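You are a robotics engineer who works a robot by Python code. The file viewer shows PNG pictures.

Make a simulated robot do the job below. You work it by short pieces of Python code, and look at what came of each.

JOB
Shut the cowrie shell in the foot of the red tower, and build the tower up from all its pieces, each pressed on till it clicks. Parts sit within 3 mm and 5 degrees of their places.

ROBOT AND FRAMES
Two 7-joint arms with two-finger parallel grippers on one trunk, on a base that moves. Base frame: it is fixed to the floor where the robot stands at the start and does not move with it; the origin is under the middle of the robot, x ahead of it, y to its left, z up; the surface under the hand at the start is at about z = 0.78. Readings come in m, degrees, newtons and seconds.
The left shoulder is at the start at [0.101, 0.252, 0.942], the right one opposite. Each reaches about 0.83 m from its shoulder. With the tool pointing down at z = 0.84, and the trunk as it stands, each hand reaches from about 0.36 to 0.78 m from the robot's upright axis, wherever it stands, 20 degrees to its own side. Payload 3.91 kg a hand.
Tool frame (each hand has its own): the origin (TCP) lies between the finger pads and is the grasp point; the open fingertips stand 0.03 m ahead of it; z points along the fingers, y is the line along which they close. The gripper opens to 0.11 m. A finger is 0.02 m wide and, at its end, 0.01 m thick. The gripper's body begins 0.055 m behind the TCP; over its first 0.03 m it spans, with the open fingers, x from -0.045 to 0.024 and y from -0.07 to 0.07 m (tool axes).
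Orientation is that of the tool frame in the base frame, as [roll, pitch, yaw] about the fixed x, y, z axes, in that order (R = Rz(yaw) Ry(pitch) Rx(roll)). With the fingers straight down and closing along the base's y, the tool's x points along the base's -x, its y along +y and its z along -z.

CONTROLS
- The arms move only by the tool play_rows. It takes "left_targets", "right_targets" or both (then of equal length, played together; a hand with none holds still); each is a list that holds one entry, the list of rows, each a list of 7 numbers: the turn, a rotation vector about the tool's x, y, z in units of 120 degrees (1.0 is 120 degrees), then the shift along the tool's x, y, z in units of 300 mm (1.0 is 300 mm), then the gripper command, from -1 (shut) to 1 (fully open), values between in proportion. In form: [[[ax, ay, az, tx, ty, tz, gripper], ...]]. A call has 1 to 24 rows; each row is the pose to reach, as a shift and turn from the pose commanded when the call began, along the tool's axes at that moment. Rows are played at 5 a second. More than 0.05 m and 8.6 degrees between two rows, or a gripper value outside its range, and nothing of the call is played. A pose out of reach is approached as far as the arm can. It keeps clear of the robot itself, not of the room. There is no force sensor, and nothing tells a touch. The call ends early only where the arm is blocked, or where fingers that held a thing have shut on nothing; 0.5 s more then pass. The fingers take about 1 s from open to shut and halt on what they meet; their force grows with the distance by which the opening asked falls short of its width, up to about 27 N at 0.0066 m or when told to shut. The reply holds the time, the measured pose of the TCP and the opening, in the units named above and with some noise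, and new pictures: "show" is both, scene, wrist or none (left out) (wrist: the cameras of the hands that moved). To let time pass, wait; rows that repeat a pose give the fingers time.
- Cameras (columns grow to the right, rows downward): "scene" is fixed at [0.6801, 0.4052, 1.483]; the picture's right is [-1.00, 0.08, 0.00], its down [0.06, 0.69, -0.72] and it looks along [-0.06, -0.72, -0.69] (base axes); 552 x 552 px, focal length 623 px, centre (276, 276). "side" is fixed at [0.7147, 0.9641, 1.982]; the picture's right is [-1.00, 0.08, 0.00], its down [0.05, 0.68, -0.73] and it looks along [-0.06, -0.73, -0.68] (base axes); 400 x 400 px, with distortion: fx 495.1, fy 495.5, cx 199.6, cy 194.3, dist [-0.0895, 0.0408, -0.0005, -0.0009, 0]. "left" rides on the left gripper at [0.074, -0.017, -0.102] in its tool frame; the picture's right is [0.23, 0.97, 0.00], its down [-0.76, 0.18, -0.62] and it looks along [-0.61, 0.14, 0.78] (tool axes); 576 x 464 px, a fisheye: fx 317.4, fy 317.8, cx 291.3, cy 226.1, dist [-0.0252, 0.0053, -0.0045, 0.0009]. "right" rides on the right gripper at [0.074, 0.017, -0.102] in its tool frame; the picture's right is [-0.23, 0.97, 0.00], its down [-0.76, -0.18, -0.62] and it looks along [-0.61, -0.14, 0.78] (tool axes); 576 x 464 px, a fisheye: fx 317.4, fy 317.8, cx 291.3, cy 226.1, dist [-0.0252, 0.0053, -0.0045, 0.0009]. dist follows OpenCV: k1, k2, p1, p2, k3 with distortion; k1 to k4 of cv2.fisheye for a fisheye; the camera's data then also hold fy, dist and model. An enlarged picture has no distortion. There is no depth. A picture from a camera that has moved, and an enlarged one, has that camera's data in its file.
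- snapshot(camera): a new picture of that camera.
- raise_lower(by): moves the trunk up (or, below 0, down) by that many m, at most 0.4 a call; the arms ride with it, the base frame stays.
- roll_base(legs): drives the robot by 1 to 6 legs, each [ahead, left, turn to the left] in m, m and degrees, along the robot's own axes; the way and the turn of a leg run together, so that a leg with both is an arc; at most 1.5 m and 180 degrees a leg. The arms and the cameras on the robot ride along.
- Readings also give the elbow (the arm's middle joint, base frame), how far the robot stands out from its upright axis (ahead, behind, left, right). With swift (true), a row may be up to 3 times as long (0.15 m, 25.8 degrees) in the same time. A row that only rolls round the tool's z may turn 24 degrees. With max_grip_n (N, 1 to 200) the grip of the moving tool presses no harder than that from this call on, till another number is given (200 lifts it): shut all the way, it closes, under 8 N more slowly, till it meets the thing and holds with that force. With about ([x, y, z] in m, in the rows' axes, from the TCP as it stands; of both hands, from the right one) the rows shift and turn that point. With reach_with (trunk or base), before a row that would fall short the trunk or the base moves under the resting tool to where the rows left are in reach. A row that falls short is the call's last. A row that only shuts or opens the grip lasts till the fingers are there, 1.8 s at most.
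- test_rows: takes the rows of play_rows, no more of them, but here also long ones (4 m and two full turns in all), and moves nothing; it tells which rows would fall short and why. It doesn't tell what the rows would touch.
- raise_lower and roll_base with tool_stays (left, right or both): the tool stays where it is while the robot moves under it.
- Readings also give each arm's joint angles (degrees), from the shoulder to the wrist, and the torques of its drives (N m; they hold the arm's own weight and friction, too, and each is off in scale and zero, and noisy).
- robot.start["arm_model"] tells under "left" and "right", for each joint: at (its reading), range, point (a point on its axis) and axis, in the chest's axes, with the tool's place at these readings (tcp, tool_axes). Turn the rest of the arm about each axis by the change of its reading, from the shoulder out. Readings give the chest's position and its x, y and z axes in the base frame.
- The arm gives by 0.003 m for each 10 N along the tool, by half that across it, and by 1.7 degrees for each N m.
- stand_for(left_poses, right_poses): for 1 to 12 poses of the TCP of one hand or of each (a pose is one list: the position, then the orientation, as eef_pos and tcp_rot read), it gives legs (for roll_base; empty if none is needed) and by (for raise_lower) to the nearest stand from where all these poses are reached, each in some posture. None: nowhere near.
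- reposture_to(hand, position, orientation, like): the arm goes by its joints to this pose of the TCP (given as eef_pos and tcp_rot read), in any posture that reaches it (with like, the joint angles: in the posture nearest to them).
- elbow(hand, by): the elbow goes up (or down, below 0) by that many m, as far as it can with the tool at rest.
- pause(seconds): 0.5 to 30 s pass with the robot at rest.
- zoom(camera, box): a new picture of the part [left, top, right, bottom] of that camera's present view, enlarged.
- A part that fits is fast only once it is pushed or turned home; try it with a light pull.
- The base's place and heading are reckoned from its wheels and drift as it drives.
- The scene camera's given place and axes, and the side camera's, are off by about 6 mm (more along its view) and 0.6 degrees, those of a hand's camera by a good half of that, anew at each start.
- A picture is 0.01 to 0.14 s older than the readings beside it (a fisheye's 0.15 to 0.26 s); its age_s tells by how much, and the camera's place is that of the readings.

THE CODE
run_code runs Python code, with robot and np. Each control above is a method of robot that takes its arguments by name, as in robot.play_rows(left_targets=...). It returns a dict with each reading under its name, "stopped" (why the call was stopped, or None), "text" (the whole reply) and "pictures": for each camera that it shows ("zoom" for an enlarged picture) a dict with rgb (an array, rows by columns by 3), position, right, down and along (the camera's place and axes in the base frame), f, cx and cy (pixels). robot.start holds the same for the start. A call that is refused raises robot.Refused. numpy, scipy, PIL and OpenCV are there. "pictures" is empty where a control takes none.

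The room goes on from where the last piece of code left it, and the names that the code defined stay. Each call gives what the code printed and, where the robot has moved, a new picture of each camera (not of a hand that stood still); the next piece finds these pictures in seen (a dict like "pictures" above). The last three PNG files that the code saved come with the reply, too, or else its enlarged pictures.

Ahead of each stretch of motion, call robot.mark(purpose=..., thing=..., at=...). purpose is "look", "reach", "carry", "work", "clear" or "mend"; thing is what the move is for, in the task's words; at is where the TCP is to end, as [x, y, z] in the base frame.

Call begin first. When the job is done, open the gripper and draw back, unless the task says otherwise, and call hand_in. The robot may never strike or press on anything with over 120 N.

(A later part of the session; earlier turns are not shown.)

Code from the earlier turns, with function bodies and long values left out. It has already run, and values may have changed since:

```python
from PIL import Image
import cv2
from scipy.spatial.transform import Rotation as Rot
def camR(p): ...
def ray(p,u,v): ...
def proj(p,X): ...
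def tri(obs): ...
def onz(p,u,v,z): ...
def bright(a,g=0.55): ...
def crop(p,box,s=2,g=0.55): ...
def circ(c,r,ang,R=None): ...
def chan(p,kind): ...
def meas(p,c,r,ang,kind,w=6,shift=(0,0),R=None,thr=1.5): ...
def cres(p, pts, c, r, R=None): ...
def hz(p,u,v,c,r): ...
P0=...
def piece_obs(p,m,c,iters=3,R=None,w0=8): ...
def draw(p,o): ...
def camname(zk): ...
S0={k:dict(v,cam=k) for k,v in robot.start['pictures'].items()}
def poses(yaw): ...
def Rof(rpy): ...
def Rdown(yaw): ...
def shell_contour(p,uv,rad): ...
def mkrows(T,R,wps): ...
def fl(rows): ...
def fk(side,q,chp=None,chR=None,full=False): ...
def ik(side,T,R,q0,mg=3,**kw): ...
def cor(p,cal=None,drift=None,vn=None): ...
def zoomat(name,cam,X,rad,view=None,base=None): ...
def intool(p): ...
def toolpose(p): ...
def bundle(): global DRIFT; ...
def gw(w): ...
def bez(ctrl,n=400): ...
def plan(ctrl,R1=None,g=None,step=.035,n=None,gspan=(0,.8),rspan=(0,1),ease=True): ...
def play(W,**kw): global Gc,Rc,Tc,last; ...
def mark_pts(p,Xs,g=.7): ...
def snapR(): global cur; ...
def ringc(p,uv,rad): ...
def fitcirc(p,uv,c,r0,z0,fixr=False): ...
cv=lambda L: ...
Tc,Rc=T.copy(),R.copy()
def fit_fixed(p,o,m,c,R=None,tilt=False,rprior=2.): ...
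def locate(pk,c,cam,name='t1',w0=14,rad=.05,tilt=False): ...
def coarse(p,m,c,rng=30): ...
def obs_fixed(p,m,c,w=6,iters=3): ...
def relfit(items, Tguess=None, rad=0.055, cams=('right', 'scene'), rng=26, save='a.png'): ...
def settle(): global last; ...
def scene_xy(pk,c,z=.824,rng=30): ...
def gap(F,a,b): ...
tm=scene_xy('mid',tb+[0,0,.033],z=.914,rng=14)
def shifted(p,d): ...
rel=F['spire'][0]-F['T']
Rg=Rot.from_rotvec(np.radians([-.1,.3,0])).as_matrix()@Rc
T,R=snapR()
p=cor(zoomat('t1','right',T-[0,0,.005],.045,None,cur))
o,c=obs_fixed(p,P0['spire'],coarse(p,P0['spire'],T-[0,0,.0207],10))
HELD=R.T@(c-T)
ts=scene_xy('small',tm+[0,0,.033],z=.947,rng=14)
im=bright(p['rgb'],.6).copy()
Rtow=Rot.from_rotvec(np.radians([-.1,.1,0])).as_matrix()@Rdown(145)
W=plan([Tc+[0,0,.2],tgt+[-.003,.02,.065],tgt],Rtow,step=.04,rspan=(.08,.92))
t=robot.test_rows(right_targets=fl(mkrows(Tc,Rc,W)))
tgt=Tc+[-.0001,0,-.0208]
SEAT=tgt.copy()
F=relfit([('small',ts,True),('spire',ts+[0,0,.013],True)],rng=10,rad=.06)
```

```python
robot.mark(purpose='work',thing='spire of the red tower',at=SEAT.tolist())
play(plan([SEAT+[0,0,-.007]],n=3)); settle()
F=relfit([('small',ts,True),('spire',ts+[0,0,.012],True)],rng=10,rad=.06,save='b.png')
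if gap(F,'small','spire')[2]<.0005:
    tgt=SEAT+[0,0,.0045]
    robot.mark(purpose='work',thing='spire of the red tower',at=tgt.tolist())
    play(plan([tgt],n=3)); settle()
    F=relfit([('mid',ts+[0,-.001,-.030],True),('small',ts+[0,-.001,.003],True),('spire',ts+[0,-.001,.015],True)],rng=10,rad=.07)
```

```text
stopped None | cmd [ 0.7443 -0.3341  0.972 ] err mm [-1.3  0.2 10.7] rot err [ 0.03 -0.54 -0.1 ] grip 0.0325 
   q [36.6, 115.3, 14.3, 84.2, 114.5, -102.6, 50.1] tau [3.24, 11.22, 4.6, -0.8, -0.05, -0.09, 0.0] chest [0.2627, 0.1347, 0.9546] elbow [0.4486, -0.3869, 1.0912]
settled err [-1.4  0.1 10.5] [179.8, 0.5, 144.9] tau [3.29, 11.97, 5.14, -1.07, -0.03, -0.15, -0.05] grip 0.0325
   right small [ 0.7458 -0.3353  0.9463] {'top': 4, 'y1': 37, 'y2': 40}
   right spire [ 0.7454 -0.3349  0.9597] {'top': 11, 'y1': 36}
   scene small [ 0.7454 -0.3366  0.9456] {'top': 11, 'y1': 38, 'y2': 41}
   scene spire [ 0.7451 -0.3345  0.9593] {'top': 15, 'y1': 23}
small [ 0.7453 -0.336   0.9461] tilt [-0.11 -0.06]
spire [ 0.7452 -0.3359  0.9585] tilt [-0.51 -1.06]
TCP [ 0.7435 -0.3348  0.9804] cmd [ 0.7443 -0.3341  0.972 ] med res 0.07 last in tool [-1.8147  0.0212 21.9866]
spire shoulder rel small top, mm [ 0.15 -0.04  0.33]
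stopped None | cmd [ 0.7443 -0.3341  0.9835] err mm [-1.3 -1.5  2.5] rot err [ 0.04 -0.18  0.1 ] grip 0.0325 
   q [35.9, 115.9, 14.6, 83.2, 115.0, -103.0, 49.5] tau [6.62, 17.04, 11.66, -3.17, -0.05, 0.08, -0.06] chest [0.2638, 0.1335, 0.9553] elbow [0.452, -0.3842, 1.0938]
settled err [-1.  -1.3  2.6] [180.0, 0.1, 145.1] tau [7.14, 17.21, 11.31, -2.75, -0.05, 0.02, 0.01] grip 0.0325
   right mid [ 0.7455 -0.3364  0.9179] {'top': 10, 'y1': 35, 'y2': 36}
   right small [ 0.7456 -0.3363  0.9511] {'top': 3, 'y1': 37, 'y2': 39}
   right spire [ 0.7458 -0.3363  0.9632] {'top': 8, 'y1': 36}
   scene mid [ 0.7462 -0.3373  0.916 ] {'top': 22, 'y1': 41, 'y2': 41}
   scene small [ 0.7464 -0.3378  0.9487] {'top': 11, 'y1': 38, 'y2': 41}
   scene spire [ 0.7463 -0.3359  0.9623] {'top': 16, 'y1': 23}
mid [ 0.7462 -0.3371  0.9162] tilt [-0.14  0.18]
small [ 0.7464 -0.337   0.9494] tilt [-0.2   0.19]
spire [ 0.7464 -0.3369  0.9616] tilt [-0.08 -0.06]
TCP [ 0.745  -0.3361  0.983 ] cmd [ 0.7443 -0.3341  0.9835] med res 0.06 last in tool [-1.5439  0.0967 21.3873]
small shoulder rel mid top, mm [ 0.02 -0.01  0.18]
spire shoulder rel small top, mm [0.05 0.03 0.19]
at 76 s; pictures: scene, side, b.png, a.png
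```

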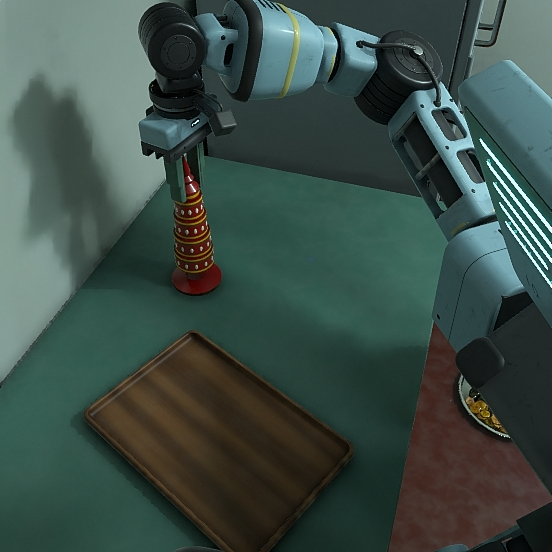

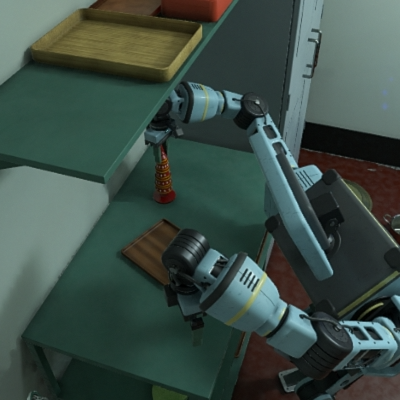

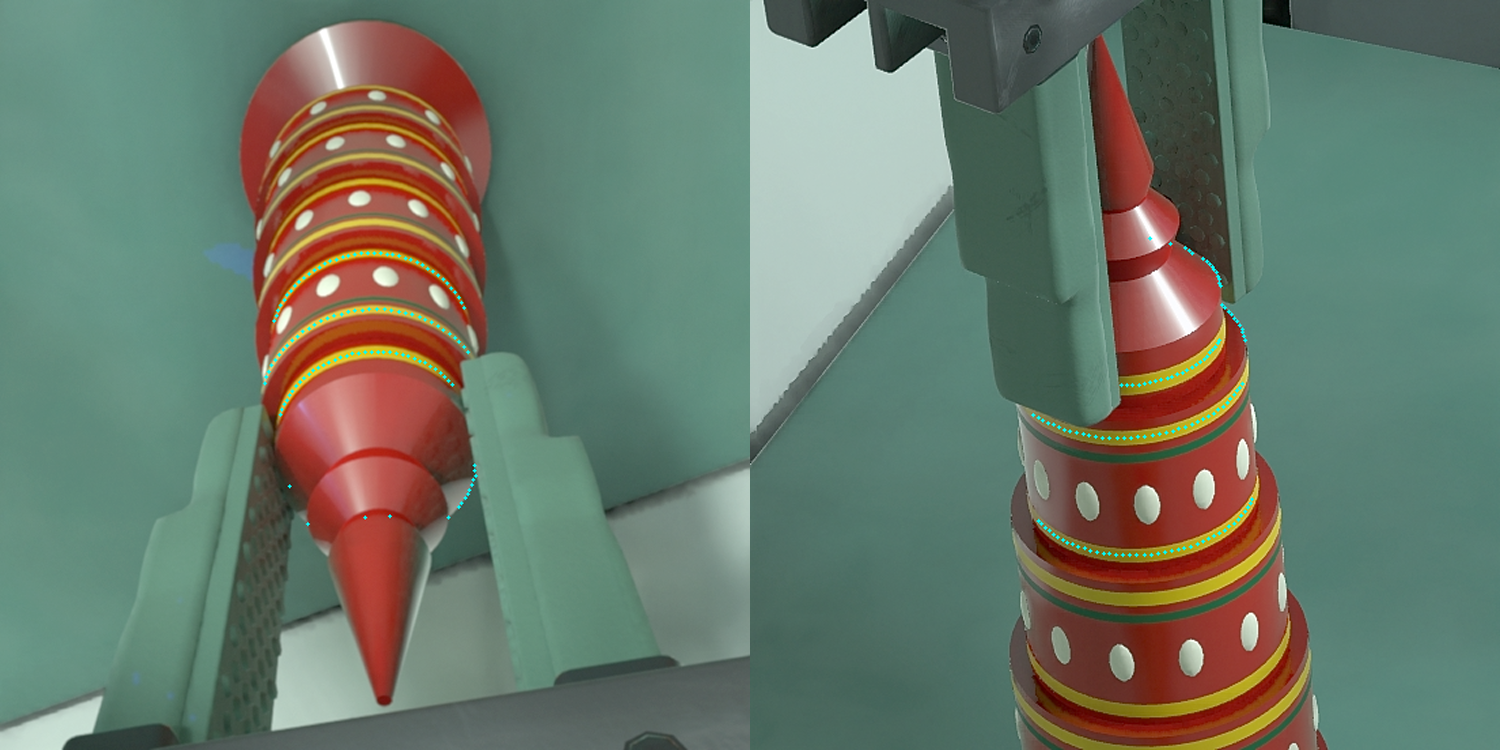

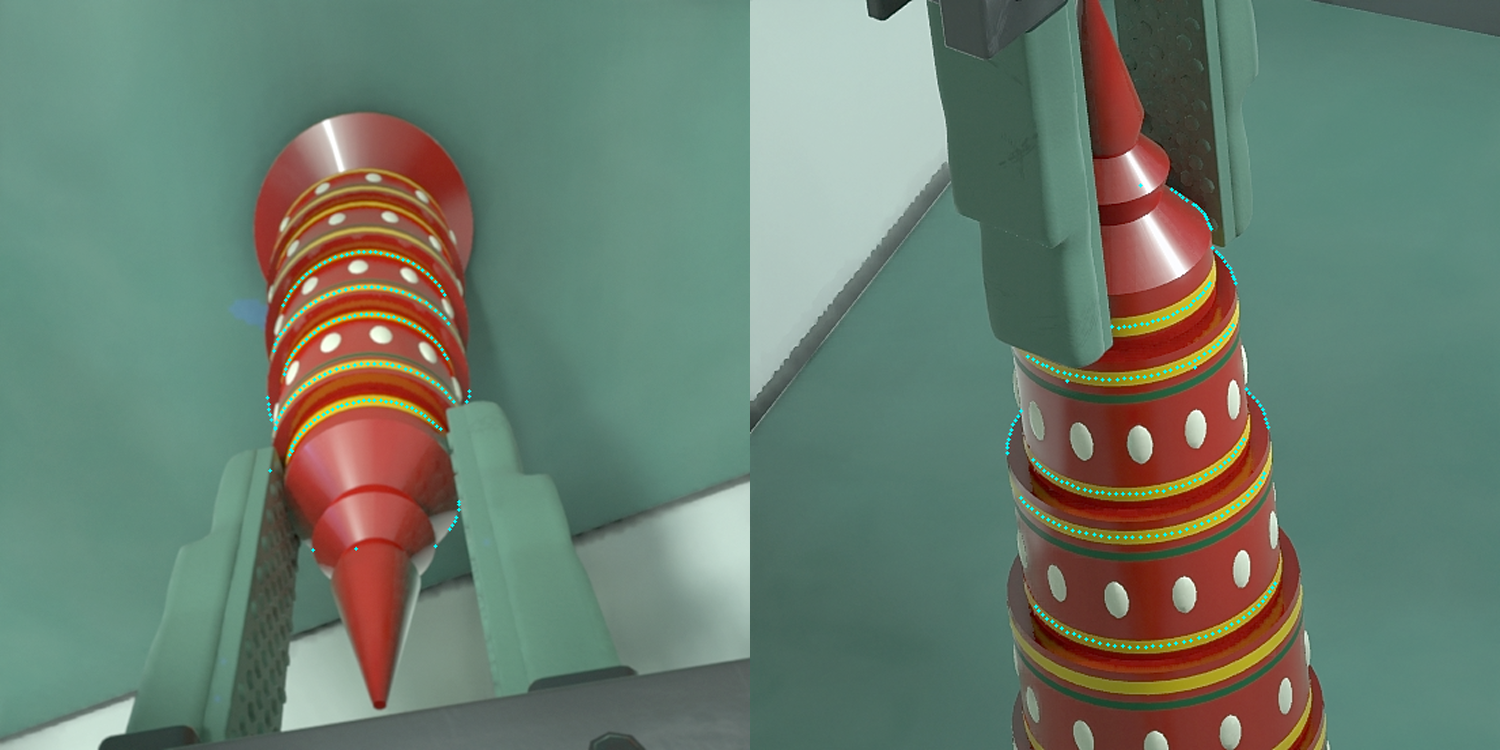

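```python
tgt=SEAT+[.0009,.0025,0]
robot.mark(purpose='carry',thing='red tower',at=tgt.tolist())
play([(tgt+[0,0,.003],Rc,-1),(tgt,Rc,-1)])
end=tgt+[-.15,.07,.07]
g=gw(.065); W=[(Tc,Rc,g)]; Gc=g
W+=plan([Tc+[0,0,.05],Tc+[-.05,.033,.07],end],g=1.,step=.035)
t=robot.test_rows(right_targets=fl(mkrows(Tc,Rc,W))); print(len(W),t['text'])
if 'every row' in t['text']:
    robot.mark(purpose='clear',thing='red tower',at=end.tolist()); play(W); settle()
    for pk,z in [('foot',.848),('big',.8811),('mid',.9142),('small',.9473),('spire',.9594)]: scene_xy(pk,np.array([.7467,-.3345,z]),z=z,rng=10)
    p=zoomat('t2','scene',[.7467,-.3345,.895],.125); crop(p,(0,0,552,552),1.7,.7).save('a.png')
    a=robot.snapshot(camera='scene')['pictures']['scene']['rgb']
    Image.fromarray(np.hstack([bright(S0['scene']['rgb'],.7),bright(a,.7)])).save('b.png')
```

```text
stopped None | cmd [ 0.7452 -0.3316  0.979 ] err mm [-2.1 -2.3  3.4] rot err [ 0.07 -0.32  0.1 ] grip 0.0325 
   q [35.9, 115.7, 14.6, 83.9, 114.9, -102.6, 50.1] tau [5.86, 16.11, 9.89, -2.09, -0.02, 0.09, 0.0] chest [0.2636, 0.1335, 0.9554] elbow [0.4478, -0.3845, 1.0915]
9 every row is in reach
stopped None | cmd [ 0.5952 -0.2616  1.049 ] err mm [-1.3 -2.   3. ] rot err [-0.1  -0.21 -0.1 ] grip 0.1099 
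   q [69.5, 131.8, -4.9, 108.7, 135.0, -104.2, 60.3] tau [1.27, 10.06, 8.57, -4.56, -0.11, 0.03, -0.05] chest [0.264, 0.1336, 0.955] elbow [0.3158, -0.3717, 1.1428]
settled err [-0.8 -2.2  3. ] [-179.9, 0.2, 144.9] tau [1.25, 10.15, 8.3, -4.49, -0.07, 0.0, -0.02] grip 0.1099
foot [ 0.7464 -0.3341  0.848 ] {'top': 17, 'y1': 41, 'y2': 41}
big [ 0.7462 -0.3341  0.8811] {'top': 20, 'y1': 41, 'y2': 41}
mid [ 0.7461 -0.3339  0.9142] {'top': 21, 'y1': 41, 'y2': 41}
small [ 0.7461 -0.334   0.9473] {'top': 21, 'y1': 41, 'y2': 40}
spire [ 0.7461 -0.3341  0.9594] {'top': 30, 'y1': 41}
at 80 s; pictures: scene, right, side, a.png, b.png
```

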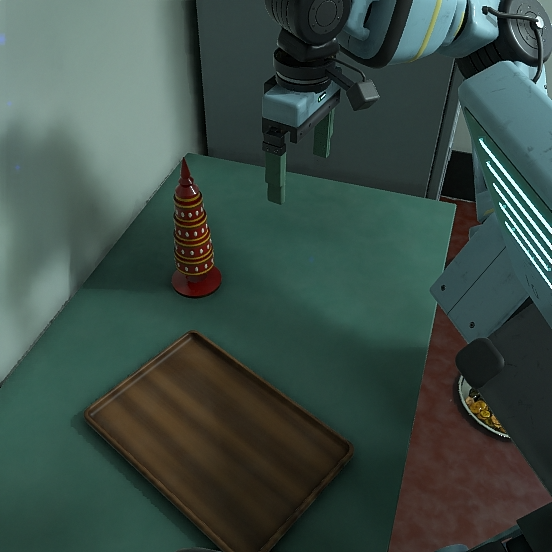

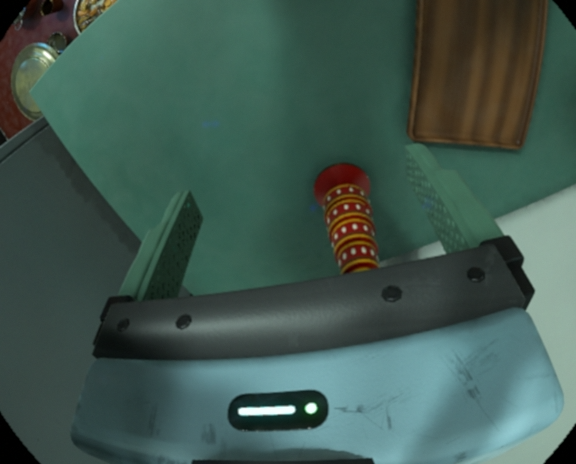

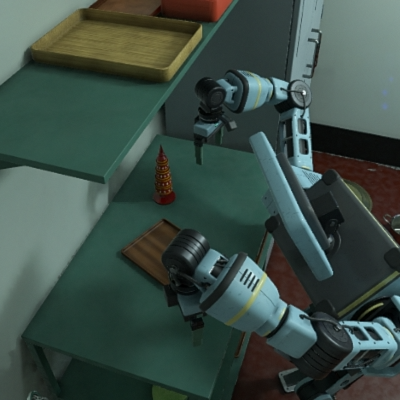

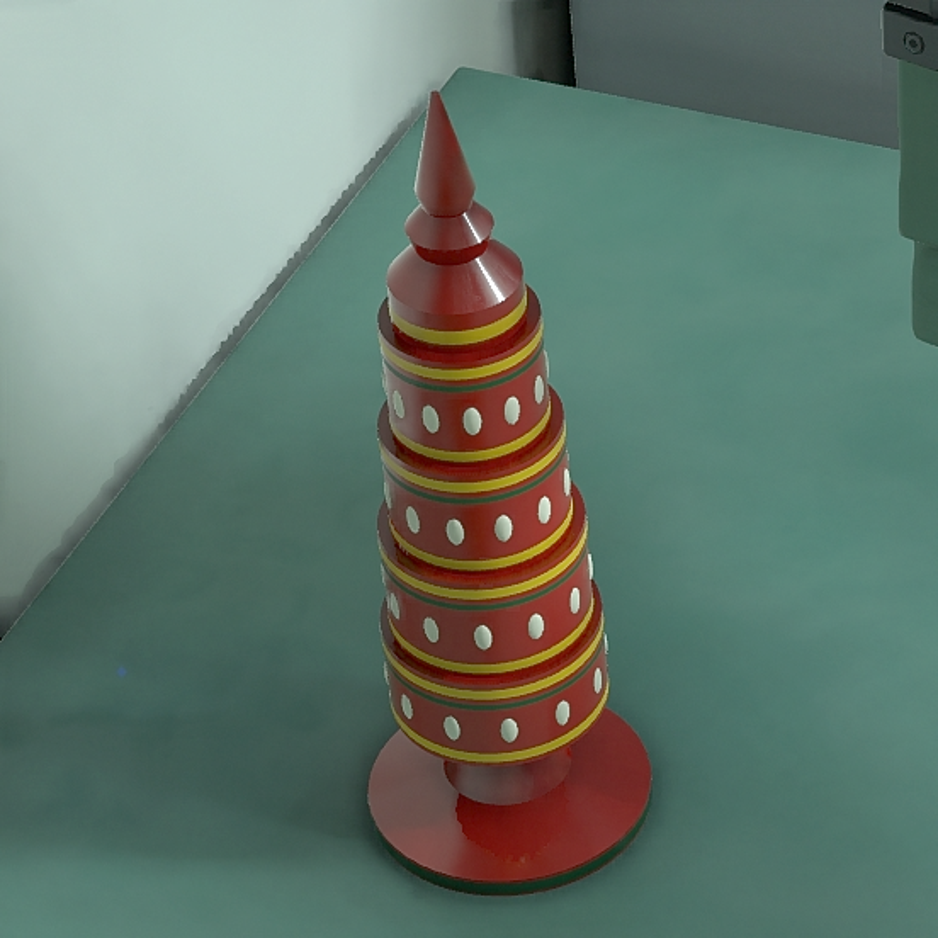

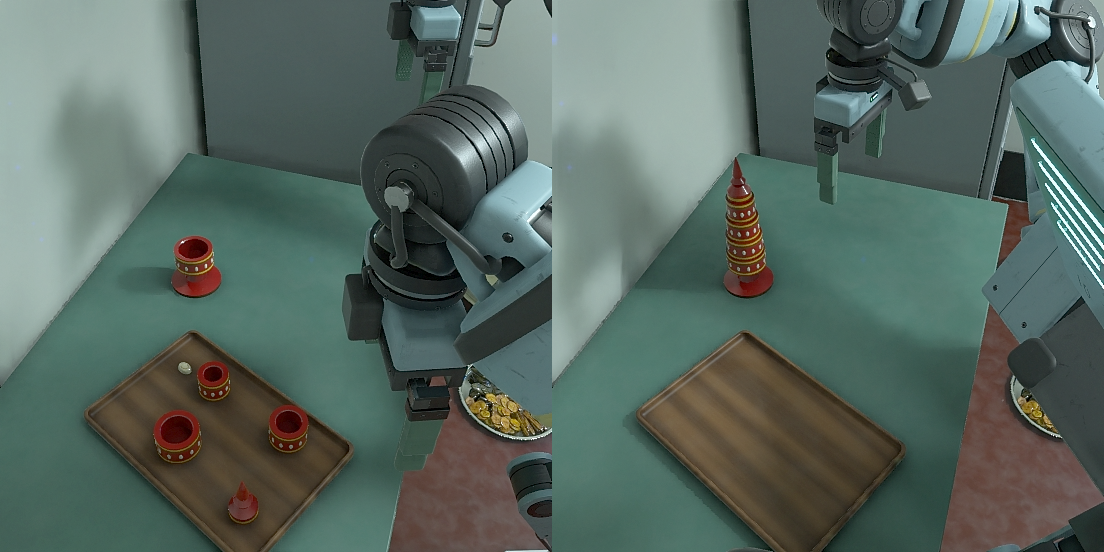

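Request:
hand_in()

```text
Handed in.
```

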